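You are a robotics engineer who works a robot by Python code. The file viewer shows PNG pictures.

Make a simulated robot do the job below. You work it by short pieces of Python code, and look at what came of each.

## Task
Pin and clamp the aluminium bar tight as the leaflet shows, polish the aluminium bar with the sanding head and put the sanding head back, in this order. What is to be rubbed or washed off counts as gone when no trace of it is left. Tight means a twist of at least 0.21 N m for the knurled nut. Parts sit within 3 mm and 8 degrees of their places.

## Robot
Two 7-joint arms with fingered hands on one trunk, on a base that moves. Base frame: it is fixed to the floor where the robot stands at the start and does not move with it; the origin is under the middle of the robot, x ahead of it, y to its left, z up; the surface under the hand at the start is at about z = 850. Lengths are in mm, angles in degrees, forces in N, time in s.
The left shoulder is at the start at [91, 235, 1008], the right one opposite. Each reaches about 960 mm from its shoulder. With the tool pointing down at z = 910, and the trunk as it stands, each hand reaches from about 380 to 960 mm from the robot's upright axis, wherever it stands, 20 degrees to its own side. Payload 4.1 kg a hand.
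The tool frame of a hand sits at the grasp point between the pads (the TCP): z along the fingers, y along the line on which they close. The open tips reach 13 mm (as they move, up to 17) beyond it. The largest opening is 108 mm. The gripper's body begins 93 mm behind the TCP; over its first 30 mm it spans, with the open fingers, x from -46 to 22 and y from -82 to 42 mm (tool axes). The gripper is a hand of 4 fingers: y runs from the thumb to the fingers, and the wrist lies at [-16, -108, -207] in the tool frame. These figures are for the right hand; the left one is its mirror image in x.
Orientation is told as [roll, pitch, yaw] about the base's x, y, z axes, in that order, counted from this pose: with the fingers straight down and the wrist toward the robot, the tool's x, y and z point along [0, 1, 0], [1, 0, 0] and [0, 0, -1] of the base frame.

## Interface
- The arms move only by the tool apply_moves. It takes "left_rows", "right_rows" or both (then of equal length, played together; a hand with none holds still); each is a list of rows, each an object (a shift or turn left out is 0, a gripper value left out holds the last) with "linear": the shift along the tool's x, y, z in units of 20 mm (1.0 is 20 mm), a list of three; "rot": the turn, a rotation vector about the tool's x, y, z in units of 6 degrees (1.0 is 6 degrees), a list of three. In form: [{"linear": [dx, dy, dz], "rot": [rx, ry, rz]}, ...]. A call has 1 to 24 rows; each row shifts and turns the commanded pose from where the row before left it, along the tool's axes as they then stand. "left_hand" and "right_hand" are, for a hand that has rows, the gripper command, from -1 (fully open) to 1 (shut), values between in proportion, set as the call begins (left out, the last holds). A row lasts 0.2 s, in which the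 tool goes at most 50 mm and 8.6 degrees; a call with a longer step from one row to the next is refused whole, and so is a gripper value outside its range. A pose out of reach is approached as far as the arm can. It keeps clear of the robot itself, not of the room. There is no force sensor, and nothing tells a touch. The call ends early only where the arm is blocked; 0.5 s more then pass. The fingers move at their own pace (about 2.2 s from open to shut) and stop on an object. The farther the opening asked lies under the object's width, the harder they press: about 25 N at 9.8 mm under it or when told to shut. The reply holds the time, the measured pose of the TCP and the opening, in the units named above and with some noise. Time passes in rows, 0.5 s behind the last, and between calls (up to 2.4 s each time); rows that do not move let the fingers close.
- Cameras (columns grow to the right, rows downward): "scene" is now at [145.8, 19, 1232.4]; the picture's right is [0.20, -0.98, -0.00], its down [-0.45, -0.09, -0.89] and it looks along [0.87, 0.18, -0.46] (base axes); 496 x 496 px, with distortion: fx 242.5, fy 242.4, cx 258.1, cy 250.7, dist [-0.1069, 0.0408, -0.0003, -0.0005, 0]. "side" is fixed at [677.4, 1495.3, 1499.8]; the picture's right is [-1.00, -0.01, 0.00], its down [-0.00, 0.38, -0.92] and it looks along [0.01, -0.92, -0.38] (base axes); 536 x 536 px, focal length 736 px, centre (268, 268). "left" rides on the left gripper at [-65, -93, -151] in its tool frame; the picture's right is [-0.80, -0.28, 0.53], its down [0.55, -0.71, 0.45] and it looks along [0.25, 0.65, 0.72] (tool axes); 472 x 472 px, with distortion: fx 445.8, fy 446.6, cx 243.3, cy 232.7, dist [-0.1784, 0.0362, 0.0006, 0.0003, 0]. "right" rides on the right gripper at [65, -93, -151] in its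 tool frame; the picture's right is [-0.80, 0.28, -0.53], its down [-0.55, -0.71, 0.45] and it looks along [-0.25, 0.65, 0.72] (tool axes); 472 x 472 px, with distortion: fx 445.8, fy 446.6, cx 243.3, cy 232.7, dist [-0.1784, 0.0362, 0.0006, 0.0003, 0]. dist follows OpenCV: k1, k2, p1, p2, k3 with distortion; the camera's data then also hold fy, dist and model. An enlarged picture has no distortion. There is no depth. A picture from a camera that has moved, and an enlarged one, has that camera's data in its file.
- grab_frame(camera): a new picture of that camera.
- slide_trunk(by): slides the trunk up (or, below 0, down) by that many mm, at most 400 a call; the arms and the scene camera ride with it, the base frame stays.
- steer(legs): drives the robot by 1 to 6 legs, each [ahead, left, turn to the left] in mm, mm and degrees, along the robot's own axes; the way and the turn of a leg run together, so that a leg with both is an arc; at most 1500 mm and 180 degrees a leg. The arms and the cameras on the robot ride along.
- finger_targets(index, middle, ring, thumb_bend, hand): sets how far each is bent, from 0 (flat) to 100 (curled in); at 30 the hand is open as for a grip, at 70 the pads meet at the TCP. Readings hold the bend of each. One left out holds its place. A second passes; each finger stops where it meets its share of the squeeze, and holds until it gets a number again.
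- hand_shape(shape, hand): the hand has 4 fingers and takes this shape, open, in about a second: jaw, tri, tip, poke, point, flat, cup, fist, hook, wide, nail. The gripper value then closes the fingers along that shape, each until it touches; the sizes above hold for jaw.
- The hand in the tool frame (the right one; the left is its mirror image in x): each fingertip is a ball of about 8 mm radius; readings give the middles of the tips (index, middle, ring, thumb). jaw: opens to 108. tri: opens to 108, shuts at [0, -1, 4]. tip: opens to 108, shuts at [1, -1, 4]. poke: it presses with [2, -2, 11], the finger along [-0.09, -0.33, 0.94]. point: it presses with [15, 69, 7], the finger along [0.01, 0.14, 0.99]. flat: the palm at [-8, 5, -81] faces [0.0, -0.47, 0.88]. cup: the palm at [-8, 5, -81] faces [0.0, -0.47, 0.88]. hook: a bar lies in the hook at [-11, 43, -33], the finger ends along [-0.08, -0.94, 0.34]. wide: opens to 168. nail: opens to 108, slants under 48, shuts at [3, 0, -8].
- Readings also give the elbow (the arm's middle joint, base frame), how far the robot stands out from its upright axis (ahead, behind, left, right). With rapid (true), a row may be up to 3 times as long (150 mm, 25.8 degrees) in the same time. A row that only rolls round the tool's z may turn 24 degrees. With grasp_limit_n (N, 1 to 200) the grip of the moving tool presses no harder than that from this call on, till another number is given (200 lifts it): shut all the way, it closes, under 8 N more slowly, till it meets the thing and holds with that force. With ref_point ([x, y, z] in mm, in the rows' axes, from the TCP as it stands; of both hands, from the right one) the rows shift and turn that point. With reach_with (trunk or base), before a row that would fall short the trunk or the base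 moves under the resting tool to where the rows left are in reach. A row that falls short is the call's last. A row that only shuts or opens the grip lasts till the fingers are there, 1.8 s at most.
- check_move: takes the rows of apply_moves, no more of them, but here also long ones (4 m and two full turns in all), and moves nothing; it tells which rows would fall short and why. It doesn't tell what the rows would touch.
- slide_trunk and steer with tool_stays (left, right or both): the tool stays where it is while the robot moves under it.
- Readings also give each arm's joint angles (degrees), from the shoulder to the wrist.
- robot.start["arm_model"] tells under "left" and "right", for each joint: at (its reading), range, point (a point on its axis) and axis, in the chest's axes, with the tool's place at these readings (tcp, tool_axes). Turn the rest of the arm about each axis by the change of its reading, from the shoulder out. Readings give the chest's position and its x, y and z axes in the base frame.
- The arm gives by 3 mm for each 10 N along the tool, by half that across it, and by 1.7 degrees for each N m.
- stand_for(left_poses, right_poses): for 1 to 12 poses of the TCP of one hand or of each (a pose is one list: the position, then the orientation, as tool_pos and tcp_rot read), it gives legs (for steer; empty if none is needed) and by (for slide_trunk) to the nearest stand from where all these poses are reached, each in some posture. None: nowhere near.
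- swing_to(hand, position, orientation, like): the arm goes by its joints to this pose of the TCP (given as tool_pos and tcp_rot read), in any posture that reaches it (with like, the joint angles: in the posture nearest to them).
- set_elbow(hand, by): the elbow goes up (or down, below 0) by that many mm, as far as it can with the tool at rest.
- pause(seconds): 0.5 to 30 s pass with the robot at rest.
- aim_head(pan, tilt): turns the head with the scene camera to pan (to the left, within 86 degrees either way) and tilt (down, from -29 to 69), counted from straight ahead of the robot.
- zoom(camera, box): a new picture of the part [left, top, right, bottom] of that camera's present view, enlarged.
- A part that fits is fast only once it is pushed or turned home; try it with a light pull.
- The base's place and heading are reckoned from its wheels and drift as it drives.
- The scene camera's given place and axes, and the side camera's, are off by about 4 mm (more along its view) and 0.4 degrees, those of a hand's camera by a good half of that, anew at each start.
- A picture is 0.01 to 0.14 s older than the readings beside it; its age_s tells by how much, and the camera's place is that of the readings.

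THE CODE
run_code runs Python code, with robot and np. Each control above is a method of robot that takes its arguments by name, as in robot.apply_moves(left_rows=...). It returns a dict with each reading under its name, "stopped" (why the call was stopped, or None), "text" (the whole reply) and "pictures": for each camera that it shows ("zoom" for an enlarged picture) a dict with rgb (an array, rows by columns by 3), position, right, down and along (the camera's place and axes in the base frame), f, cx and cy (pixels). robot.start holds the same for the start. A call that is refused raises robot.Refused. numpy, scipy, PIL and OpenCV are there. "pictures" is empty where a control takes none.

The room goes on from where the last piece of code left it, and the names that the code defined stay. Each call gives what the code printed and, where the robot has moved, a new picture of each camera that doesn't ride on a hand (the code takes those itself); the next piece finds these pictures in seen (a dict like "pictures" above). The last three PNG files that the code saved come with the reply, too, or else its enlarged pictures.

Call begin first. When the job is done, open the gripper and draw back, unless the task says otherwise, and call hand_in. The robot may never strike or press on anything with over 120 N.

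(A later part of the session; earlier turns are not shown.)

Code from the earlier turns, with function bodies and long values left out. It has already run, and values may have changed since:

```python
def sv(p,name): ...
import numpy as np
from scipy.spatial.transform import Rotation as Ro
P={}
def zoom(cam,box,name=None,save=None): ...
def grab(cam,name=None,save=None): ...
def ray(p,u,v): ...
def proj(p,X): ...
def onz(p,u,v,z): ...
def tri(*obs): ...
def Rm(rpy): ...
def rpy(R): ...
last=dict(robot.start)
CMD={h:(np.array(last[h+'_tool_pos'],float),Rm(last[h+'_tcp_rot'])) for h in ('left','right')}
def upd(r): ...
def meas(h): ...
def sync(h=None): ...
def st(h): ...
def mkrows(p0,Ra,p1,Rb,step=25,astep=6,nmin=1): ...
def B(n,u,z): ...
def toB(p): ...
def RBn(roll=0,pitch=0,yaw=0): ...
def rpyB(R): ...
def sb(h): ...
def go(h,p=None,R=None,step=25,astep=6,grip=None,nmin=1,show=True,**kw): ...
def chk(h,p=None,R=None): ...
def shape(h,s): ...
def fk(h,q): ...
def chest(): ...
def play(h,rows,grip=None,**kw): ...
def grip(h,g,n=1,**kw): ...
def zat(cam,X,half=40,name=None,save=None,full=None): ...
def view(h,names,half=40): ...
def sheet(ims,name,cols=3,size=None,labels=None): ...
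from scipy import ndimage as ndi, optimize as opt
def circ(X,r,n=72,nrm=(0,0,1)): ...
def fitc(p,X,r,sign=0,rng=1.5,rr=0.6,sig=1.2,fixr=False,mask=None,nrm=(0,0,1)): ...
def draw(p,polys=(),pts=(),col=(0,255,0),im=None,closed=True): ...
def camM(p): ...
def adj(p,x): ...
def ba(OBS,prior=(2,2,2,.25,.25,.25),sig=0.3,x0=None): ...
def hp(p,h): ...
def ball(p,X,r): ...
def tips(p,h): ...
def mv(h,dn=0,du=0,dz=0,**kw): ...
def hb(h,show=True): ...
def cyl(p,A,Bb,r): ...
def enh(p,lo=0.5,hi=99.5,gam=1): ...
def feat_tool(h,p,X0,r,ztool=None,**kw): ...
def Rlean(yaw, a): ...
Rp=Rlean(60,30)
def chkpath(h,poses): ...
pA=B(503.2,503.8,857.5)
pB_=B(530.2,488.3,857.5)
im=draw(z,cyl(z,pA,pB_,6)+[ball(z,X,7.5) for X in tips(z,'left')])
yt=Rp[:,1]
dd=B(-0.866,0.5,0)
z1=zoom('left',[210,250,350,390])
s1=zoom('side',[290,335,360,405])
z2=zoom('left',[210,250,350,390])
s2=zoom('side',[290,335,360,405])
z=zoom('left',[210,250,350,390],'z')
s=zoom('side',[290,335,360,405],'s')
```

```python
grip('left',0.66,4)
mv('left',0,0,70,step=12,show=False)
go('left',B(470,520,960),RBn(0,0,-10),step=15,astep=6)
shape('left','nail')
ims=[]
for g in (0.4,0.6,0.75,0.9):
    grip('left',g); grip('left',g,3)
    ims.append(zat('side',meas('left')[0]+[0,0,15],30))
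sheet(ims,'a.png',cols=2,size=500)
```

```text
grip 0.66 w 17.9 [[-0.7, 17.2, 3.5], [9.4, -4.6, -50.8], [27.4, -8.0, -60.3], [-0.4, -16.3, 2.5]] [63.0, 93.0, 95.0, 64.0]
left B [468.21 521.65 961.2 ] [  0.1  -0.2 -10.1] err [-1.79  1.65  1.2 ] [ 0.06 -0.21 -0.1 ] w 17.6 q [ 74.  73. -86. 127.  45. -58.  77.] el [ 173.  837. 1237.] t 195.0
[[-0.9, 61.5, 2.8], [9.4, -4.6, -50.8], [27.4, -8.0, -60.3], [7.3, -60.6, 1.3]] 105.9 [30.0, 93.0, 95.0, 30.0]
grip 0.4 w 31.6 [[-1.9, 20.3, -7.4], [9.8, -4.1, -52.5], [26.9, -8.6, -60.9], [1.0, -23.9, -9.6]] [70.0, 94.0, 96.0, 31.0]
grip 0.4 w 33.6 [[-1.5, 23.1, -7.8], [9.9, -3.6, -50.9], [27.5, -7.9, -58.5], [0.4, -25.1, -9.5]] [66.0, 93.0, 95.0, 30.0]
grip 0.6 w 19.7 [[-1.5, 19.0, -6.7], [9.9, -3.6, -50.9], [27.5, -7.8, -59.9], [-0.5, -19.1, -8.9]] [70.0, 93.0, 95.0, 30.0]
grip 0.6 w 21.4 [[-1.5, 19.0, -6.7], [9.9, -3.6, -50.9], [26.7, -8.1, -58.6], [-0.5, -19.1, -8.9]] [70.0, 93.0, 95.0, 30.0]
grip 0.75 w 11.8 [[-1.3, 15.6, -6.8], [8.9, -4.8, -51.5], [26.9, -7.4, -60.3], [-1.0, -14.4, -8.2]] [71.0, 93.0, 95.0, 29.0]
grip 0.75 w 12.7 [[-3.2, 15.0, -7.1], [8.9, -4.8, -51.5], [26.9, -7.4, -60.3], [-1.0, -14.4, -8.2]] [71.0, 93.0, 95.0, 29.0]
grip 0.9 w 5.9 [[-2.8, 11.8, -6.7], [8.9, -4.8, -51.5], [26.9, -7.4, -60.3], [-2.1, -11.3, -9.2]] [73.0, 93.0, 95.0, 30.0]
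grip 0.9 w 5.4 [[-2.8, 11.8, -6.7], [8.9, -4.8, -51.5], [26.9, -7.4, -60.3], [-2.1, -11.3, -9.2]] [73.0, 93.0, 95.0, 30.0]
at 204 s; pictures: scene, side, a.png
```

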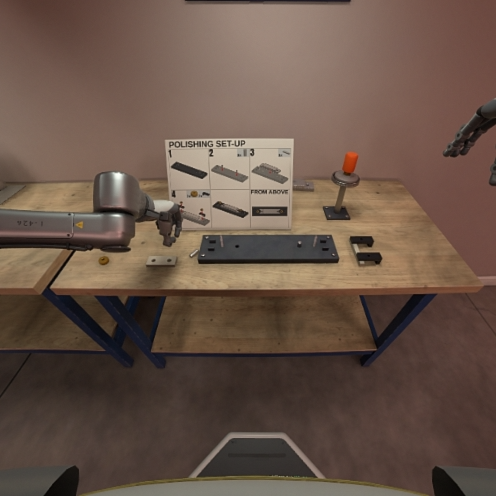

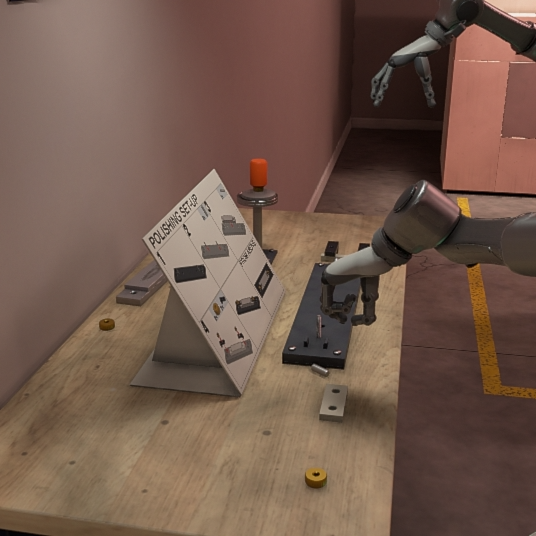

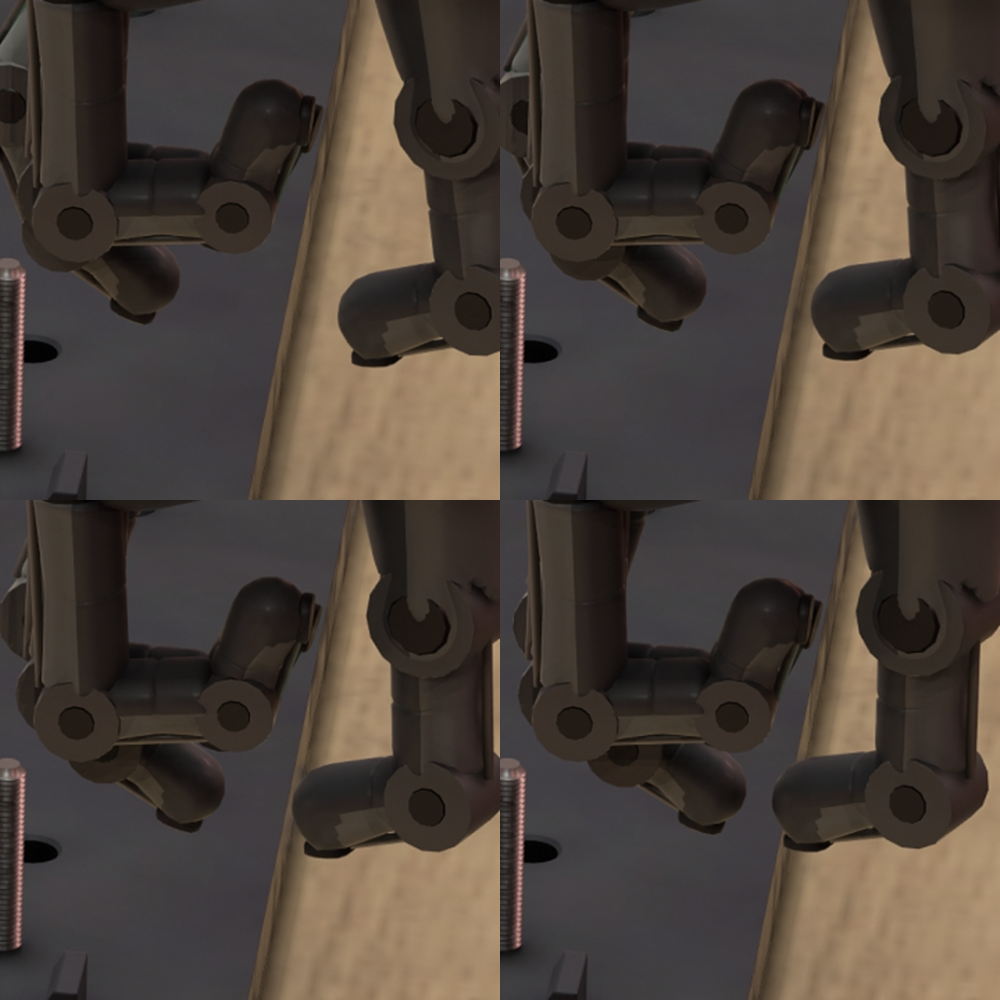

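```python
shape('left','poke')
Rv=RBn(0,0,55)
go('left',B(500,487,920),Rv,step=15,astep=5)
z=zoom('left',[270,250,390,370],'z')
im=draw(z,cyl(z,pA,pB_,6)+[ball(z,X,7.5) for X in tips(z,'left')[:1]])
sheet([im,zoom('side',[290,335,360,405],'s')],'a.png',cols=2,size=500); print(last['left_fingertips'])
```

```text
[[-3.1, 4.2, 4.2], [8.8, -4.2, -46.3], [27.8, -6.7, -57.0], [-6.3, -1.0, -43.3]] 0.0 [70.0, 90.0, 93.0, 100.0]
left B [499.05 487.36 920.7 ] [ 0.2 -0.1 55.3] err [-0.95  0.36  0.7 ] [0.2  0.11 0.3 ] w 0.0 q [  77.   48.  -84.  113.   56. -103.  135.] el [ 276.  714. 1184.] t 209.0
[[-2.3, -0.5, 2.9], [9.5, -4.3, -51.0], [27.3, -8.3, -59.2], [-6.0, -3.4, -44.9]]
at 209 s; pictures: scene, side, a.png
```

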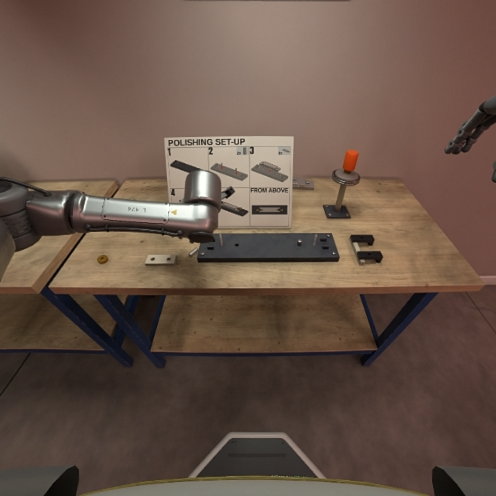

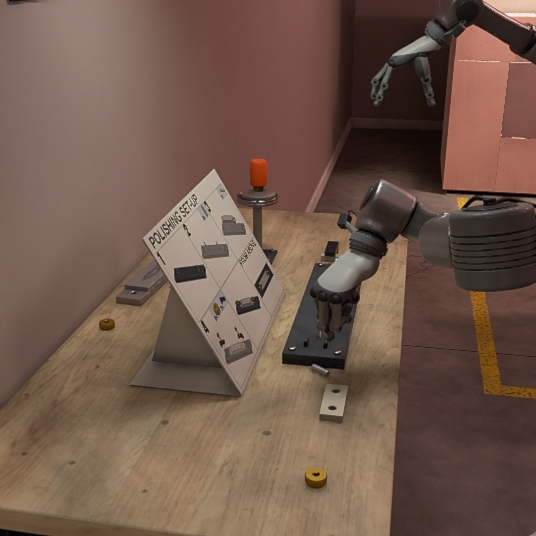

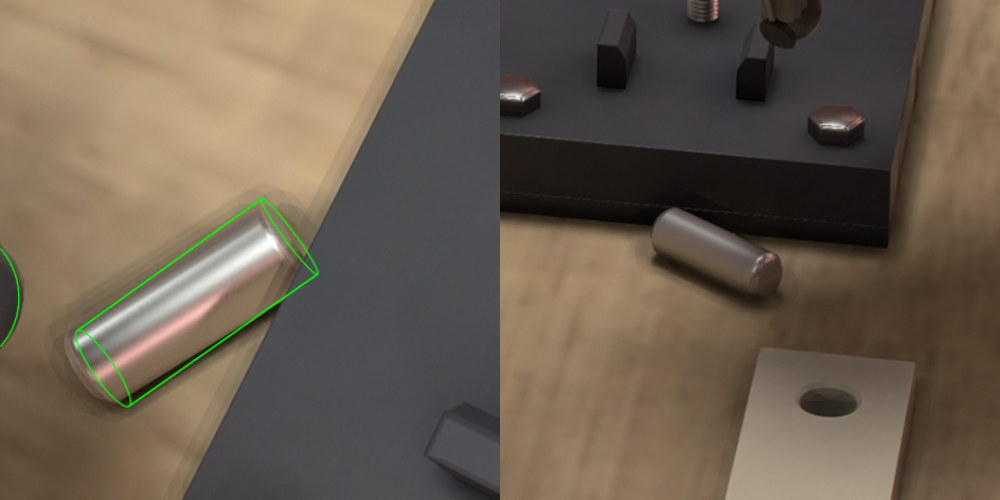

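```python
go('left',B(500.5,489.3,880),step=8)
go('left',B(500.5,489.3,864),step=2.5)
s1=zoom('side',[290,335,360,405])
mv('left',0.55*14,0.83*14,0,step=1.0)
s2=zoom('side',[290,335,360,405]); z=zoom('left',[210,230,350,370],'z')
sheet([s1,s2,z],'a.png',cols=3,size=500)
```

```text
left B [500.53 491.31 881.5 ] [ 0.2 -0.2 55.2] err [0.03 2.01 1.5 ] [0.28 0.05 0.2 ] w 0.0 q [  74.   47.  -87.  110.   52. -100.  136.] el [ 274.  713. 1163.] t 210.7
left B [499.83 490.16 865.4 ] [ 0.2 -0.2 55.2] err [-0.67  0.86  1.4 ] [0.28 0.05 0.2 ] w 0.0 q [  72.   46.  -88.  109.   51. -100.  136.] el [ 273.  711. 1152.] t 212.6
left B [507.64 501.95 865.  ] [ 0.2 -0.2 55.2] err [-0.56  1.03  1.  ] [0.28 0.05 0.2 ] w 0.0 q [ 72.  47. -87. 108.  50. -98. 135.] el [ 271.  718. 1154.] t 215.8
at 216 s; pictures: scene, side, a.png
```

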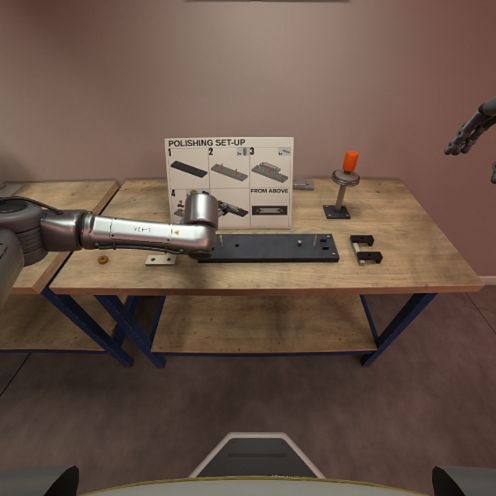

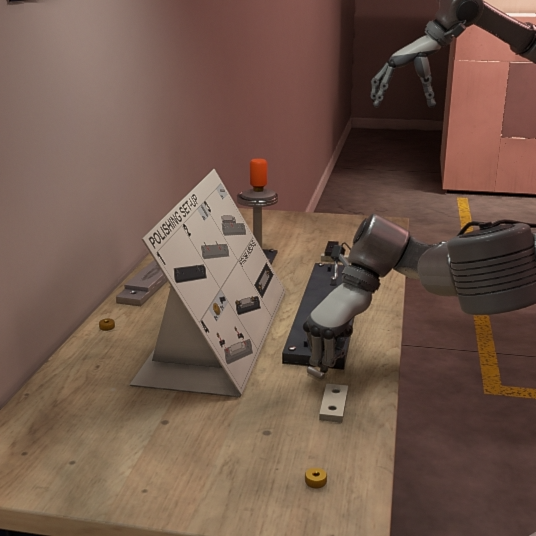

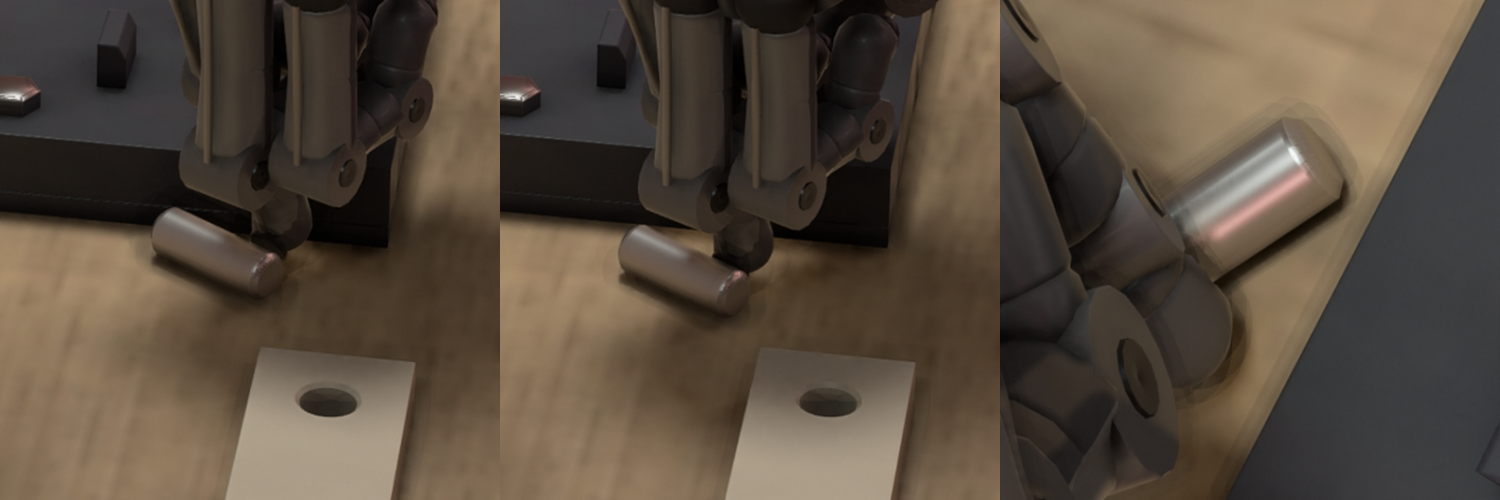

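```python
mv('left',0.55*28,0.83*28,0,step=1.2)
mv('left',-0.55*3,-0.83*3,0,step=1.5,show=False)
mv('left',0,0,50,step=8,show=False)
shape('left','nail'); grip('left',0.55); grip('left',0.55,3)
go('left',B(530,525,905),RBn(0,0,60),step=8)
z=zoom('left',[220,260,400,440],'z'); s=zoom('side',[270,345,340,415],'s')
sheet([z,s],'a.png',cols=2,size=536); print(last['left_fingertips'])
```

```text
left B [524.22 526.93 864.7 ] [ 0.2 -0.2 55.2] err [0.62 2.77 0.7 ] [0.28 0.05 0.2 ] w 0.0 q [ 72.  49. -88. 106.  50. -95. 132.] el [ 265.  728. 1161.] t 221.0
[[0.7, 57.9, 4.1], [9.5, -4.3, -51.0], [27.3, -8.3, -59.2], [6.5, -59.3, 2.2]] 102.4 [31.0, 93.0, 95.0, 31.0]
grip 0.55 w 23.0 [[-1.7, 20.3, -7.3], [9.0, -4.3, -51.2], [26.6, -7.5, -61.0], [0.3, -20.3, -8.9]] [70.0, 93.0, 95.0, 29.0]
grip 0.55 w 23.0 [[-1.7, 20.3, -7.3], [9.0, -4.3, -51.2], [26.6, -7.5, -61.0], [-0.3, -20.9, -9.0]] [70.0, 93.0, 95.0, 29.0]
left B [529.46 527.74 905.9 ] [-0.1 -0.2 60.4] err [-0.54  2.74  0.9 ] [ 0.12 -0.19  0.4 ] w 22.9 q [  75.   49.  -85.  105.   55. -100.  134.] el [ 271.  722. 1181.] t 228.4
[[-1.7, 20.3, -7.3], [9.0, -4.3, -51.2], [26.6, -7.5, -61.0], [-0.2, -19.5, -8.8]]
at 228 s; pictures: scene, side, a.png
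```

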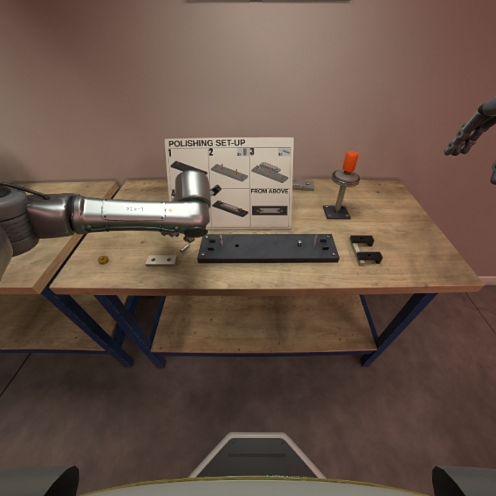

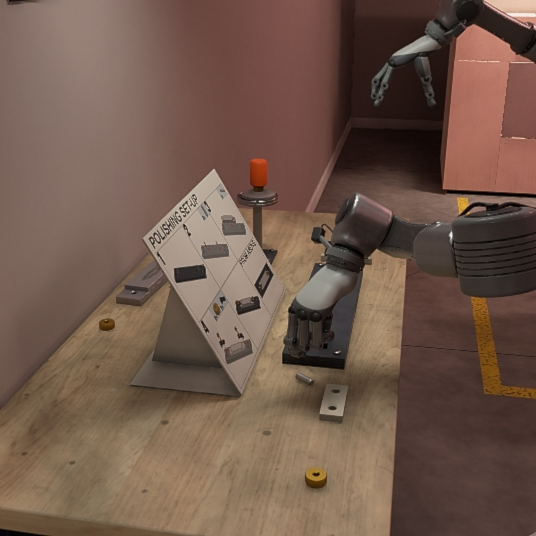

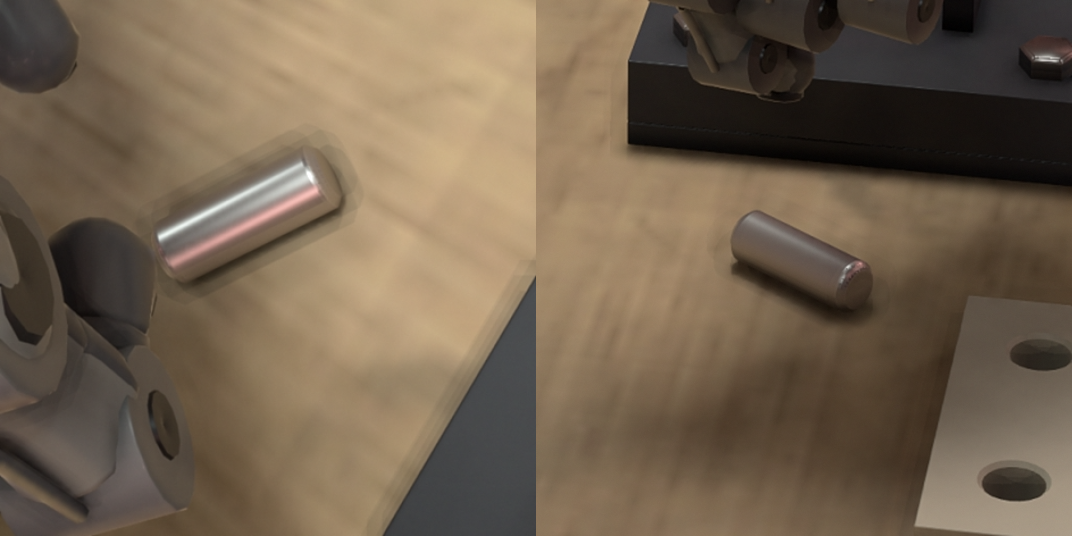

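```python
k=472/536
a=onz(z,172*k,253*k,857.5); b=onz(z,320*k,177*k,857.5); t,R=hp(z,'left')
print(toB(a),toB(b),np.linalg.norm(a-b),np.degrees(np.arctan2(*toB(a-b)[1::-1])),'mid in tool',R.T@((a+b)/2-t),toB(t))
mt=R.T@((a+b)/2-t); ang=np.degrees(np.arctan2(*toB(a-b)[1::-1]))-90
Rn=RBn(0,0,ang-0.3)
p=CMD['left'][0]+R@[mt[0]+1.3,mt[1],0]
go('left',[p[0],p[1],870],Rn,step=5)
z=zoom('left',[190,230,330,370],'z'); t,R=hp(z,'left')
sheet([draw(z,cyl(z,a,b,6)+[ball(z,X,7.5) for X in tips(z,'left')]),zoom('side',[270,345,340,415],'s')],'a.png',cols=2,size=536)
```

```text
[524.64 537.1  857.5 ] [550.72 520.24 857.5 ] 31.057102287935304 147.10858996001394 mid in tool [-6.32  5.29 48.41] [529.43 527.13 905.89]
left B [538.06 529.6  870.6 ] [ 0.2  0.  57.1] err [1.09 2.47 0.6 ] [0.11 0.17 0.29] w 22.9 q [ 73.  48. -87. 102.  51. -96. 131.] el [ 270.  720. 1160.] t 230.2
at 230 s; pictures: scene, side, a.png
```

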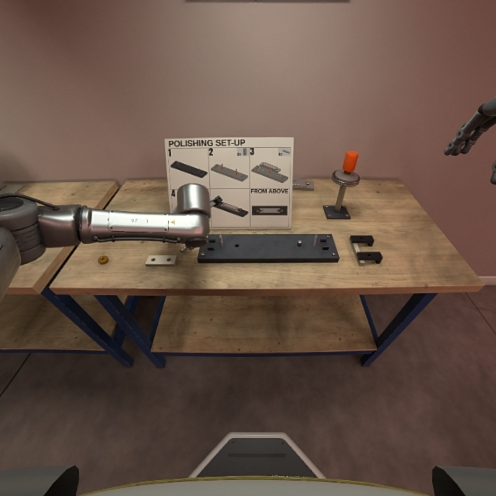

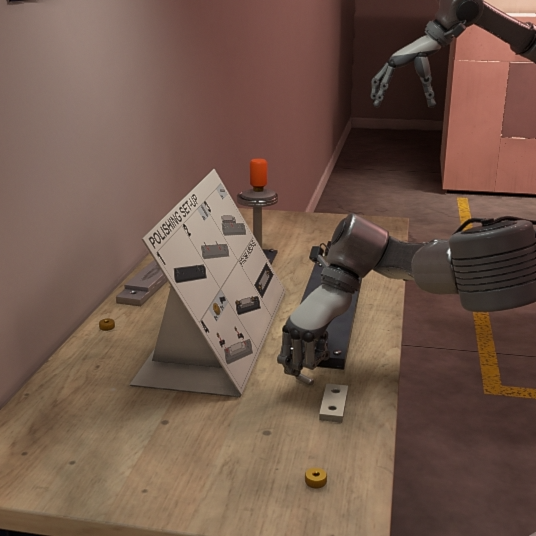

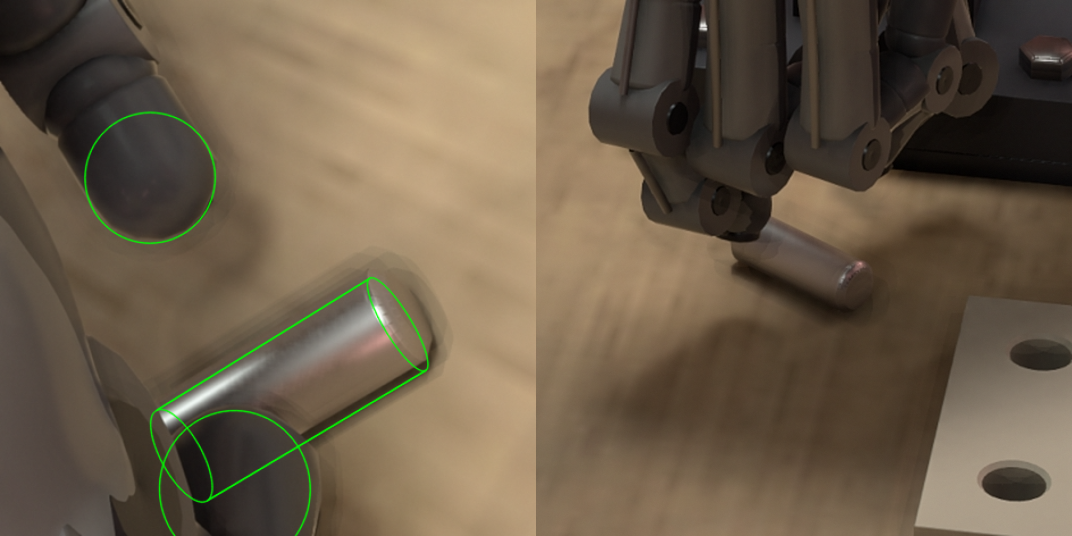

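```python
ims=[]
for dz in (-13,-2,-2,-1.5):
    mv('left',0,0,dz,step=2); ims.append(zoom('side',[280,355,330,405])); print(last['left_fingertips'][0],last['left_fingertips'][3])
z=zoom('left',[190,230,330,370],'z')
sheet(ims+[z],'a.png',cols=3,size=472)
```

```text
left B [538.41 528.85 857.5 ] [ 0.2 -0.1 57.3] err [1.43 1.72 0.5 ] [0.19 0.11 0.49] w 22.9 q [ 73.  47. -88. 101.  51. -94. 132.] el [ 271.  716. 1154.] t 231.9
[-1.7, 20.3, -7.3] [-0.2, -19.5, -8.8]
left B [536.86 528.96 854.5 ] [ 0.1 -0.1 57.2] err [-0.11  1.83 -0.5 ] [0.14 0.03 0.39] w 22.9 q [ 72.  47. -88. 101.  51. -94. 132.] el [ 273.  720. 1154.] t 232.5
[-1.7, 20.3, -7.3] [-0.2, -19.5, -8.8]
left B [536.76 531.08 852.6 ] [ 0.2 -0.1 57.3] err [-0.22  3.95 -0.4 ] [0.19 0.11 0.49] w 22.9 q [ 72.  47. -88. 101.  50. -94. 132.] el [ 272.  716. 1153.] t 233.2
[-1.7, 20.3, -7.3] [-0.2, -19.5, -8.8]
left B [536.96 529.49 852.3 ] [ 0.2 -0.1 57.3] err [-0.01  2.36  0.8 ] [0.19 0.11 0.49] w 22.9 q [ 72.  47. -88. 101.  50. -94. 132.] el [ 272.  718. 1154.] t 233.7
[-1.7, 20.3, -7.3] [-0.2, -19.5, -8.8]
at 234 s; pictures: scene, side, a.png
```

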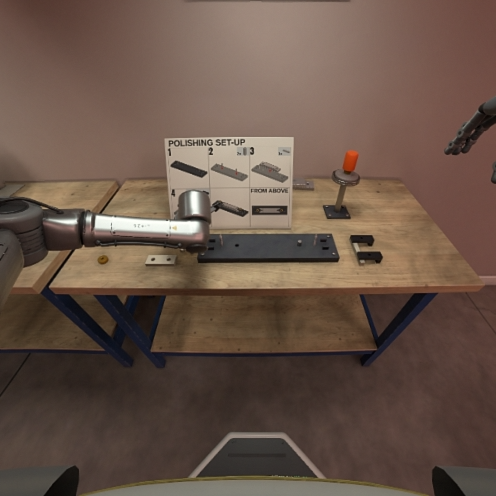

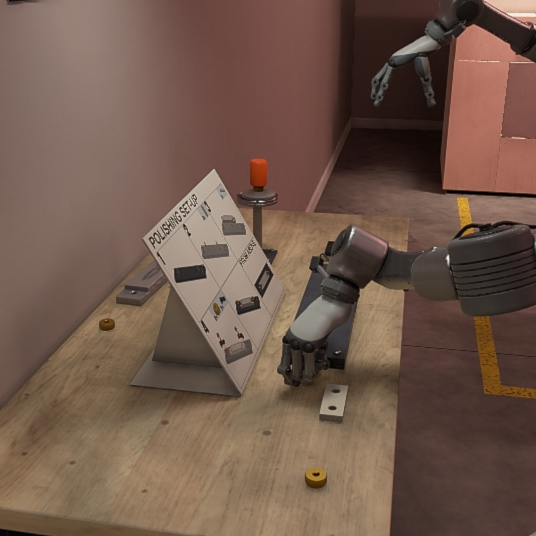

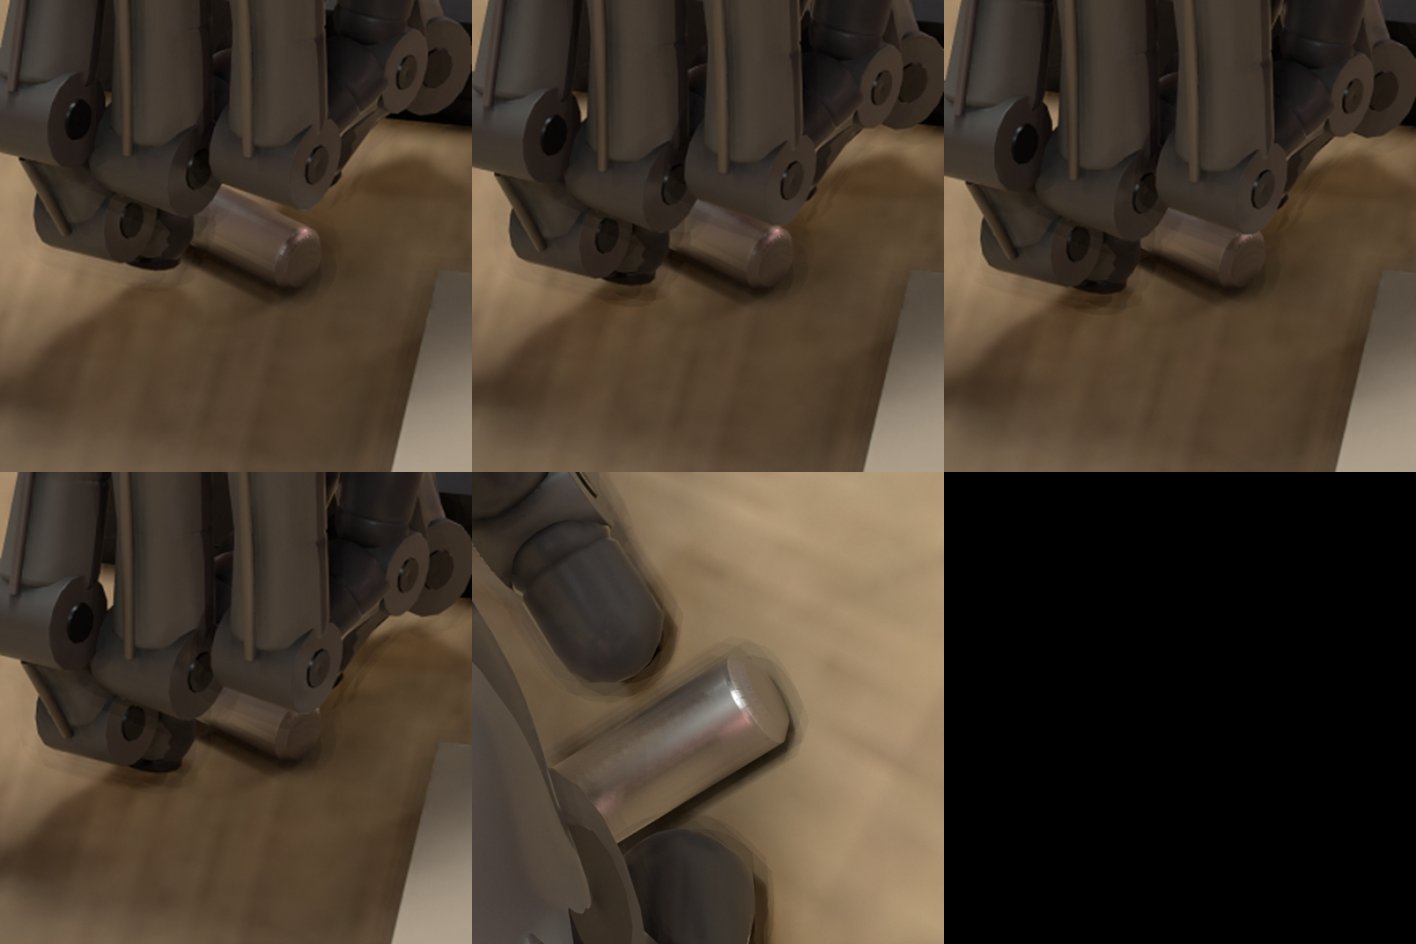

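```python
mv('left',0,0,-1.5,step=2); ims=[zoom('side',[280,355,330,405])]; print(last['left_fingertips'])
grip('left',1.0,grasp_limit_n=5); grip('left',1.0,3)
ims+=[zoom('side',[280,355,330,405]),zoom('left',[190,230,330,370])]
mv('left',0,0,10,step=4); print(last['left_fingertips'])
ims+=[zoom('side',[280,355,330,405]),zoom('left',[190,230,330,370])]
upd(robot.pause(seconds=6)); print(last['left_fingertips'])
ims+=[zoom('left',[190,230,330,370],'z')]
sheet(ims,'a.png',cols=3,size=472)
```

```text
left B [536.79 530.37 851.4 ] [ 0.2 -0.2 57.3] err [-0.18  3.25  1.4 ] [0.28 0.06 0.49] w 23.6 q [ 72.  47. -88. 101.  50. -94. 132.] el [ 271.  715. 1154.] t 234.0
[[-1.7, 20.3, -7.3], [9.0, -4.3, -51.2], [26.6, -7.5, -61.0], [-0.2, -19.5, -8.8]]
grip 1.0 w 8.5 [[-2.2, 12.1, -8.1], [9.2, -3.7, -57.4], [26.7, -6.5, -65.2], [-2.2, -11.8, -8.7]] [72.0, 96.0, 98.0, 29.0]
grip 1.0 w 8.1 [[-2.2, 12.1, -8.1], [9.2, -2.7, -60.7], [26.2, -6.0, -69.4], [-2.2, -11.8, -8.7]] [72.0, 100.0, 100.0, 29.0]
left B [538.37 529.05 861.  ] [ 0.2 -0.1 57.2] err [1.4  1.92 1.  ] [0.19 0.11 0.39] w 8.0 q [ 73.  48. -88. 102.  51. -94. 132.] el [ 271.  718. 1154.] t 237.4
[[-2.2, 12.1, -8.1], [9.2, -2.7, -60.7], [26.2, -6.0, -69.4], [-2.2, -11.8, -8.7]]
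[[-2.2, 12.1, -8.1], [9.2, -2.7, -60.7], [26.6, -4.8, -70.0], [-2.2, -11.8, -8.7]]
at 243 s; pictures: scene, side, a.png
```

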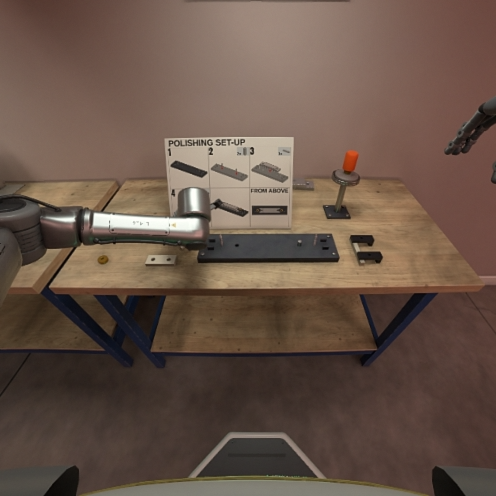

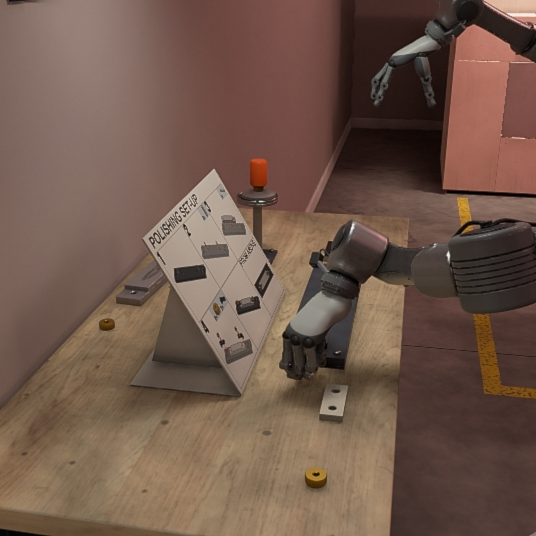

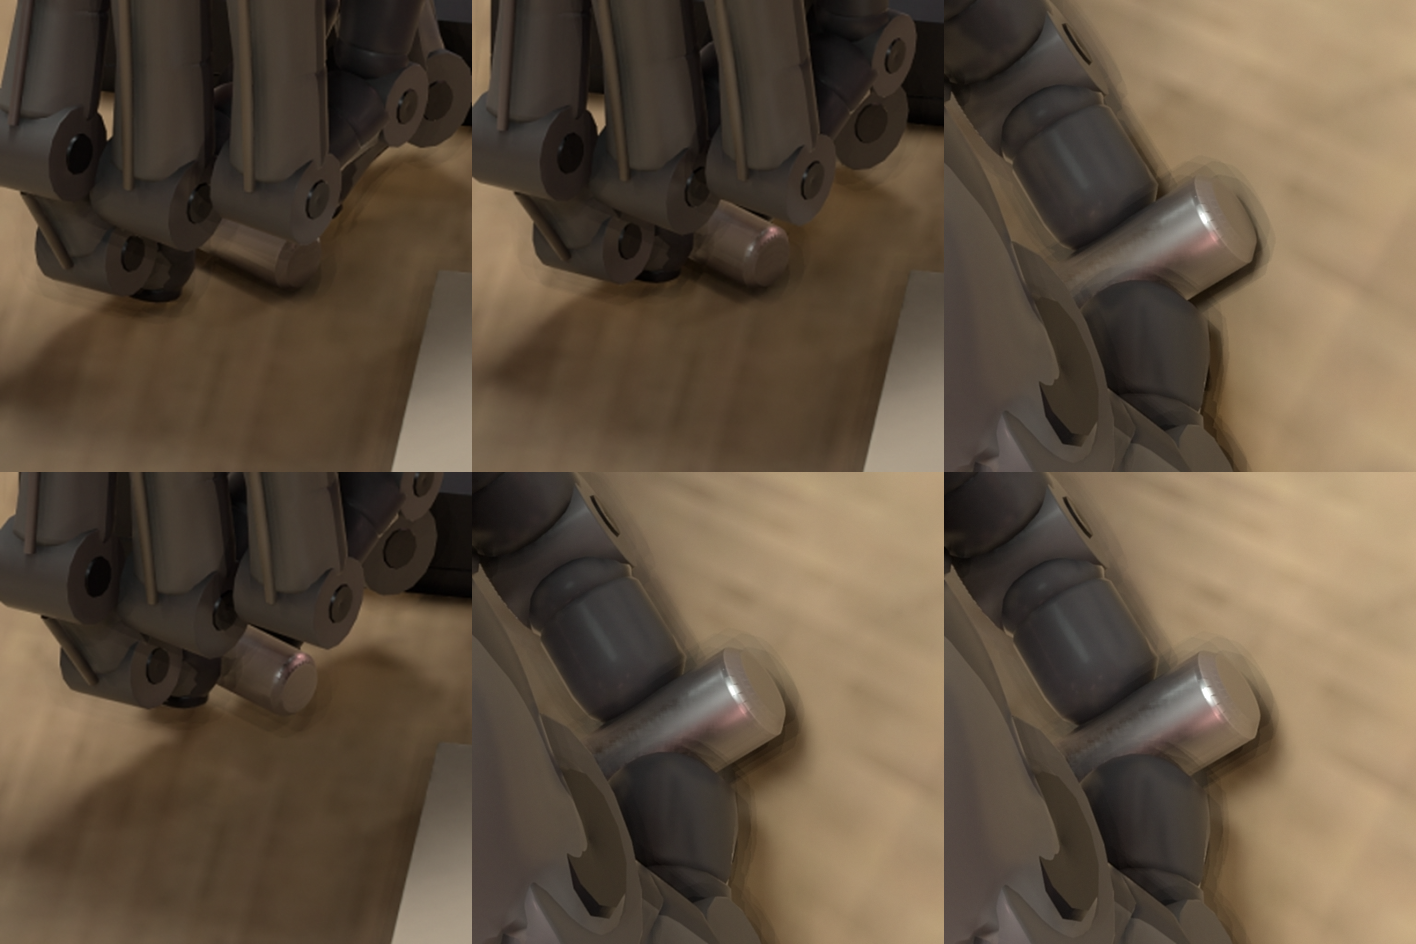

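```python
for uv in [(30,222),(346,37),(438,174),(83,362)]: print(toB(onz(P['pz1'],*uv,862.5)))
z=P['z']; t,R=hp(z,'left'); e=onz(z,1228-944,694-472,(t+R@[0,0,-4.5])[2]); print('pin end in tool',R.T@(e-t))
mv('left',0,0,30,step=6,show=False)
go('left',B(481,624,890),RBn(0,0,0),step=8,astep=4); print(last['left_fingertips'])
z=zoom('left',[200,240,380,420],'z'); s=zoom('side',[300,365,370,435],'s'); c=zoom('scene',[125,230,185,290])
sheet([z,s,c],'a.png',cols=3,size=472)
```

```text
[497.99 636.01 862.5 ]
[498.11 545.82 862.5 ]
[461.22 545.06 862.5 ]
[461.94 635.97 862.5 ]
pin end in tool [-16.76   0.97  -4.6 ]
left B [480.37 626.13 889.7 ] [-0.2  0.   0.2] err [-0.63  2.13 -0.3 ] [-0.2 -0.   0.2] w 5.2 q [ 68.  78. -93. 119.  36. -48.  83.] el [ 135.  858. 1220.] t 248.4
[[-3.6, 11.3, -6.3], [9.2, -2.7, -60.7], [26.6, -4.8, -70.0], [-2.2, -11.8, -8.7]]
at 248 s; pictures: scene, side, a.png
```

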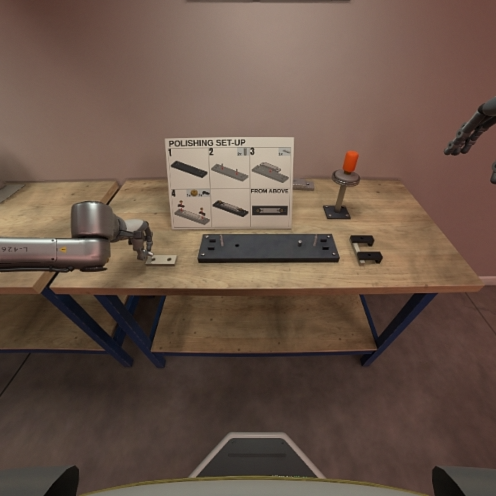

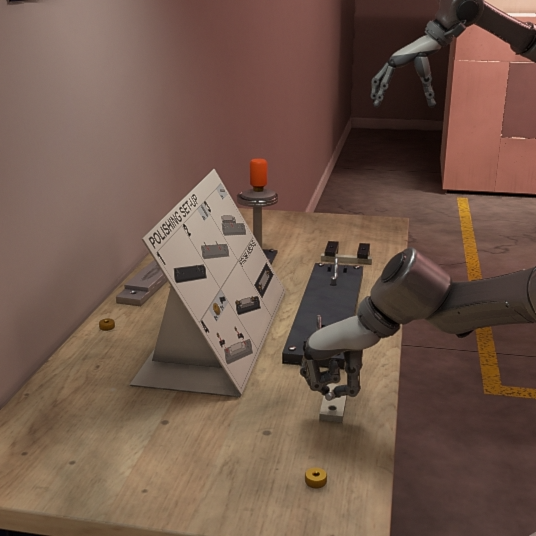

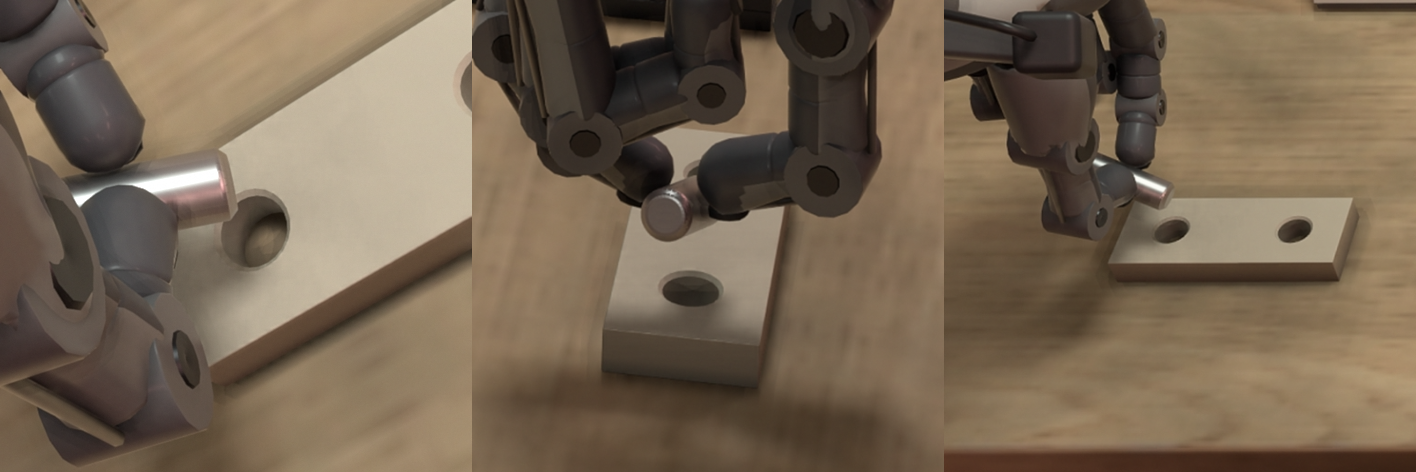

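```python
t,R=hp(z,'left')
for zt in (-4,-2):
    zz=(t+R@[0,0,zt])[2]
    e1=onz(z,228,186,zz); e2=onz(z,100,207,zz); print(R.T@(e1-t),R.T@(e2-t),np.degrees(np.arctan2(*(R.T@(e2-e1))[1::-1])))
# side + scene check of both ends
print(toB(t))
X,res=tri((z,230,186),(c,(1166-944)*496/472,196*496/472)); print(R.T@(X-t),res)
print(toB(onz(z,255,228,862.5)),R.T@(onz(z,255,228,t[2]-27.3)-t))
e1=onz(z,228,186,(t+R@[0,0,-3])[2]); e2=onz(z,100,207,(t+R@[0,0,-3])[2]); d=(e2-e1)/np.linalg.norm(e2-e1)
sheet([draw(z,cyl(z,e1+1.5*d,e1+32.5*d,6)),draw(s,cyl(s,e1+1.5*d,e1+32.5*d,6))],'a.png',cols=2,size=536)
```

```text
[-19.29  -8.73  -3.93] [ 2.41  0.28 -4.01] 22.568303209722547
[-18.66  -7.59  -1.94] [ 3.32  1.55 -2.01] 22.568303209722536
[481.41 626.2  890.1 ]
[-20.24 -10.32  -6.29] [0.09 0.09]
[480.6  615.03 862.5 ] [-11.16  -1.01  27.34]
at 248 s; pictures: a.png
```

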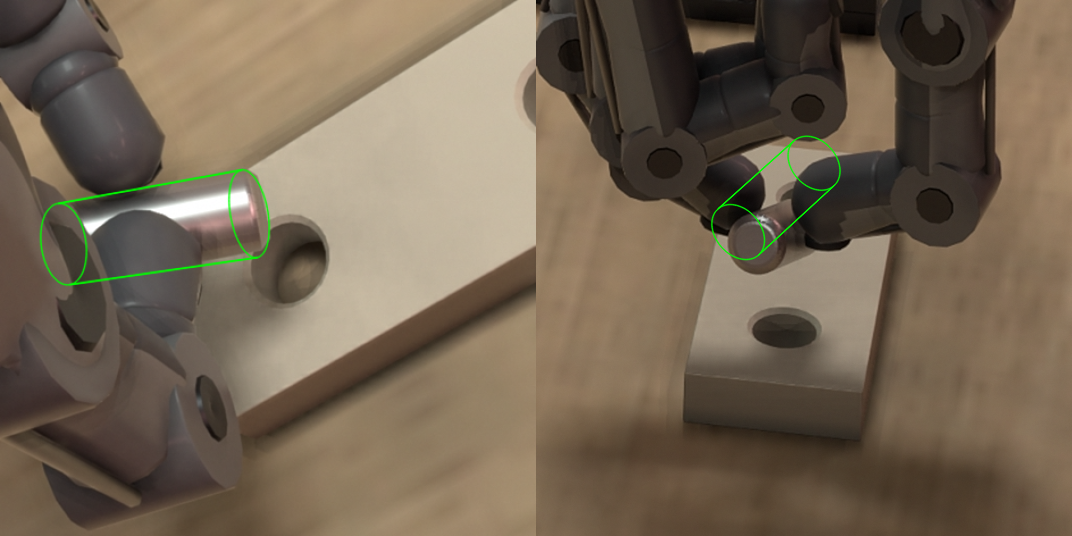

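```python
def anchor(p,X,uv):
    q=dict(p); o,w=ray(p,*uv); X=np.array(X); q['position']=X-w*np.linalg.norm(X-o); return q
Hh=onz(z,255,228,862.5)
sa=anchor(s,Hh,(np.array([691-472,289])*536/472)); ca=anchor(c,Hh,(np.array([1171-944,230])*496/472))
def dline(p,A,Bb,uv):
    a,b=proj(p,A),proj(p,Bb); n=np.array([-(b-a)[1],(b-a)[0]]); n/=np.linalg.norm(n); return (np.array(uv)-a)@n*np.linalg.norm(A-p['position'])/p['f']
def dpt(p,A,uv): return (proj(p,A)-np.array(uv))*np.linalg.norm(A-p['position'])/p['f']
def res(x):
    A,Bb=x[:3],x[3:]
    return np.r_[dpt(z,A,(230,186)),dline(z,A,Bb,(100,207)),dpt(ca,A,np.array([222,196])*496/472),dline(ca,A,Bb,np.array([160,168])*496/472),dpt(sa,Bb,np.array([193,216])*536/472),np.linalg.norm(A-Bb)-34]
o=opt.least_squares(res,np.r_[e1,e1+34*d]); A,Bb=o.x[:3],o.x[3:]; print(o.fun,R.T@(A-t),R.T@(Bb-t),toB(A),toB(Bb))
d=(Bb-A)/34
sheet([draw(q,cyl(q,A+1.5*d,Bb-1.5*d,6)) for q in (z,sa,ca)],'a.png',cols=3,size=536)
```

```text
[ 0.21 -0.24 -0.2  -0.18 -0.02  0.78 -0.37 -0.36 -0.06] [-17.36  -4.14   4.22] [13.54  3.67 -7.43] [477.31 608.81 885.94] [485.05 639.78 897.48]
at 248 s; pictures: a.png
```

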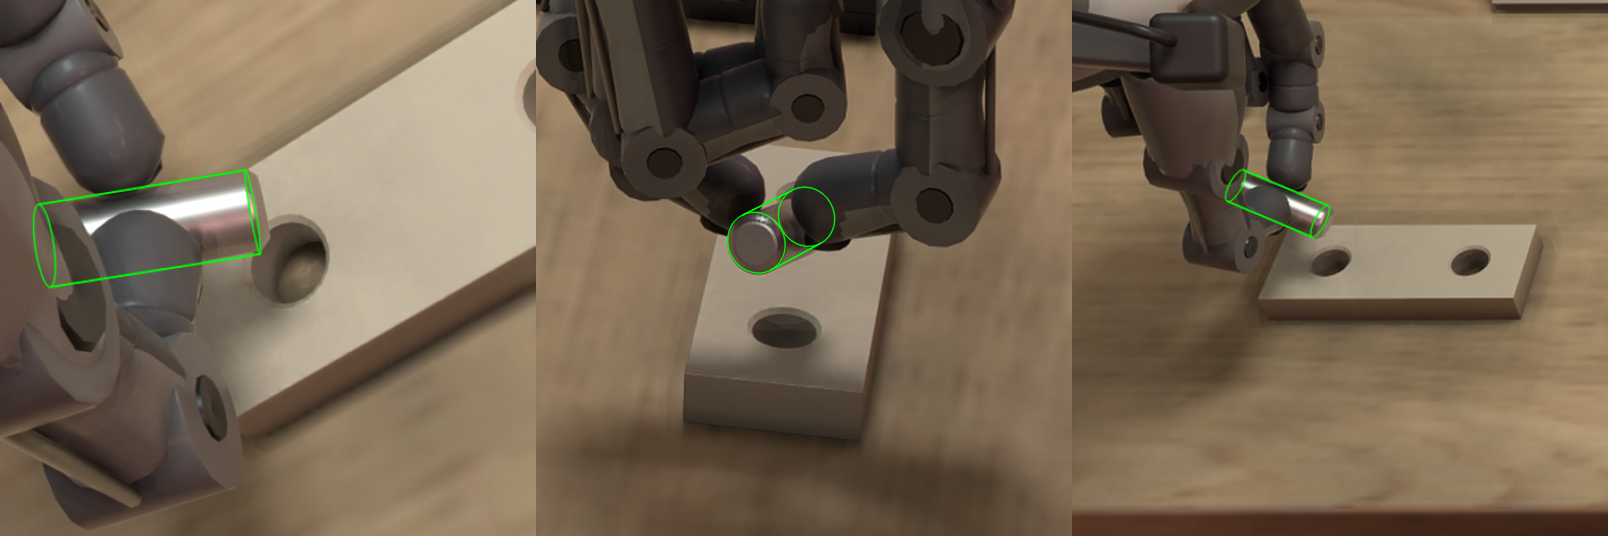

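```python
def rot_to(a,b):
    a=np.array(a,float)/np.linalg.norm(a); b=np.array(b,float)/np.linalg.norm(b); v=np.cross(a,b)
    return Ro.from_rotvec(v/np.linalg.norm(v)*np.arctan2(np.linalg.norm(v),a@b)).as_matrix()
ct=R.T@((A+Bb)/2-t); Q=rot_to(d,B(0,1,0)); Rc=Q@CMD['left'][1]
ptar=B(480.5,631,869.3)-Q@R@ct-(t-CMD['left'][0]); print(toB(ptar),rpyB(Rc))
rows=mkrows(CMD['left'][0],CMD['left'][1],ptar+[0,0,6],Rc,nmin=5)+mkrows(ptar+[0,0,6],Rc,ptar,Rc,nmin=3)
play('left',rows); sb('left'); print(last['left_fingertips'])
z=zoom('left',[190,230,370,410],'z'); s=zoom('side',[300,365,370,435],'s'); c=zoom('scene',[125,230,185,290])
sheet([z,s,c],'a.png',cols=3,size=472)
```

```text
[479.94 630.04 867.03] [-19.89   2.32  13.18]
left B [480.4  632.86 867.7 ] [-20.    2.1  13.2] err [0.45 2.81 0.67] [-0.05 -0.24  0.02] w 4.7 q [ 56.  81. -85. 115.  33. -35. 101.] el [ 105.  877. 1191.] t 250.5
[[-3.6, 11.3, -6.3], [9.2, -2.7, -60.7], [26.6, -4.8, -70.0], [-2.2, -11.8, -8.7]]
at 250 s; pictures: scene, side, a.png
```

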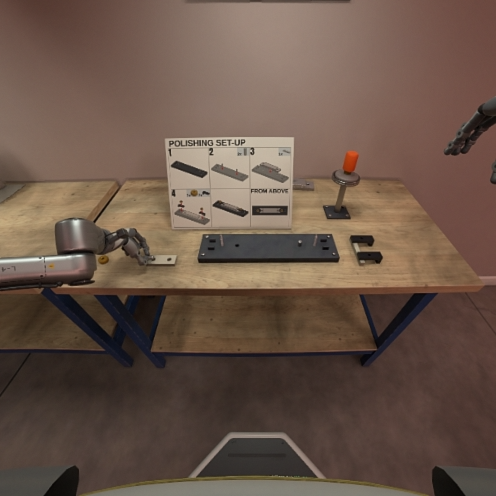

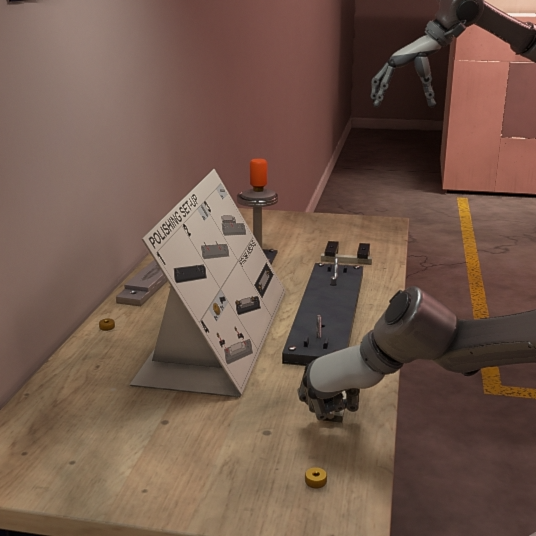

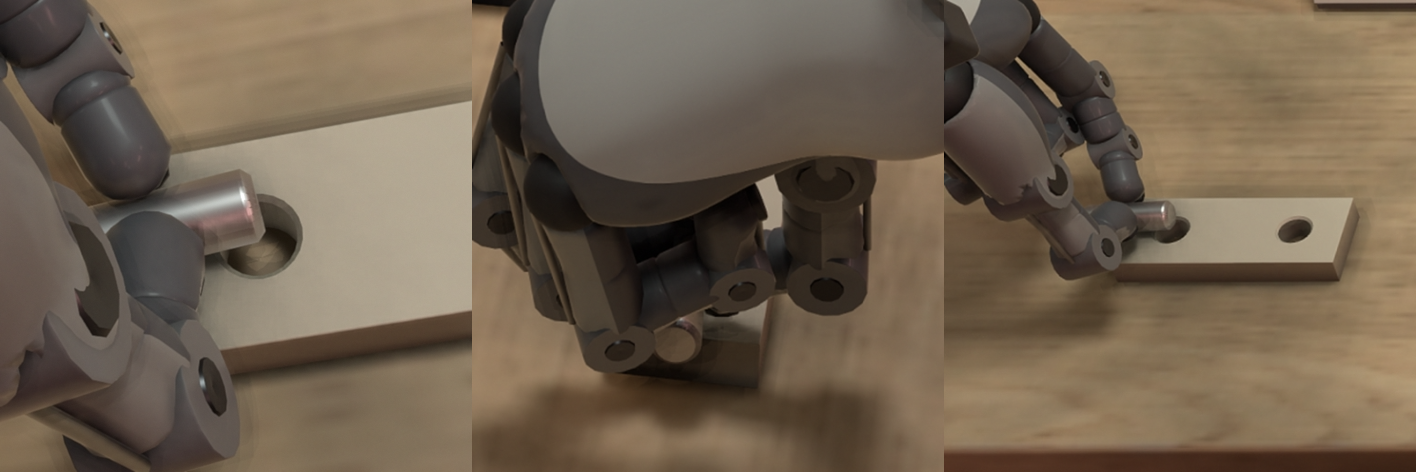

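```python
mv('left',0,-1.2,-1.0,step=0.7)
s1=zoom('side',[300,365,370,435])
grip('left',0.72,4); grip('left',0.6,4)
upd(robot.pause(seconds=1.5))
z=zoom('left',[190,230,370,410],'z'); s=zoom('side',[300,365,370,435],'s'); c=zoom('scene',[125,230,185,290])
sheet([s1,z,s,c],'a.png',cols=2,size=472)
```

```text
left B [481.09 631.36 867.3 ] [-19.9   2.   13.2] err [1.15 2.52 1.27] [ 0.07 -0.31  0.02] w 4.8 q [ 56.  80. -85. 115.  33. -35. 101.] el [ 107.  874. 1192.] t 251.6
grip 0.72 w 15.7 [[-2.3, 15.8, -7.6], [9.0, -4.2, -50.9], [27.4, -8.1, -60.2], [-1.2, -15.9, -8.6]] [71.0, 93.0, 95.0, 29.0]
grip 0.6 w 21.1 [[-1.3, 17.9, -7.7], [9.0, -4.2, -50.9], [27.4, -8.1, -60.2], [0.3, -19.0, -7.6]] [71.0, 93.0, 95.0, 29.0]
at 256 s; pictures: scene, side, a.png
```

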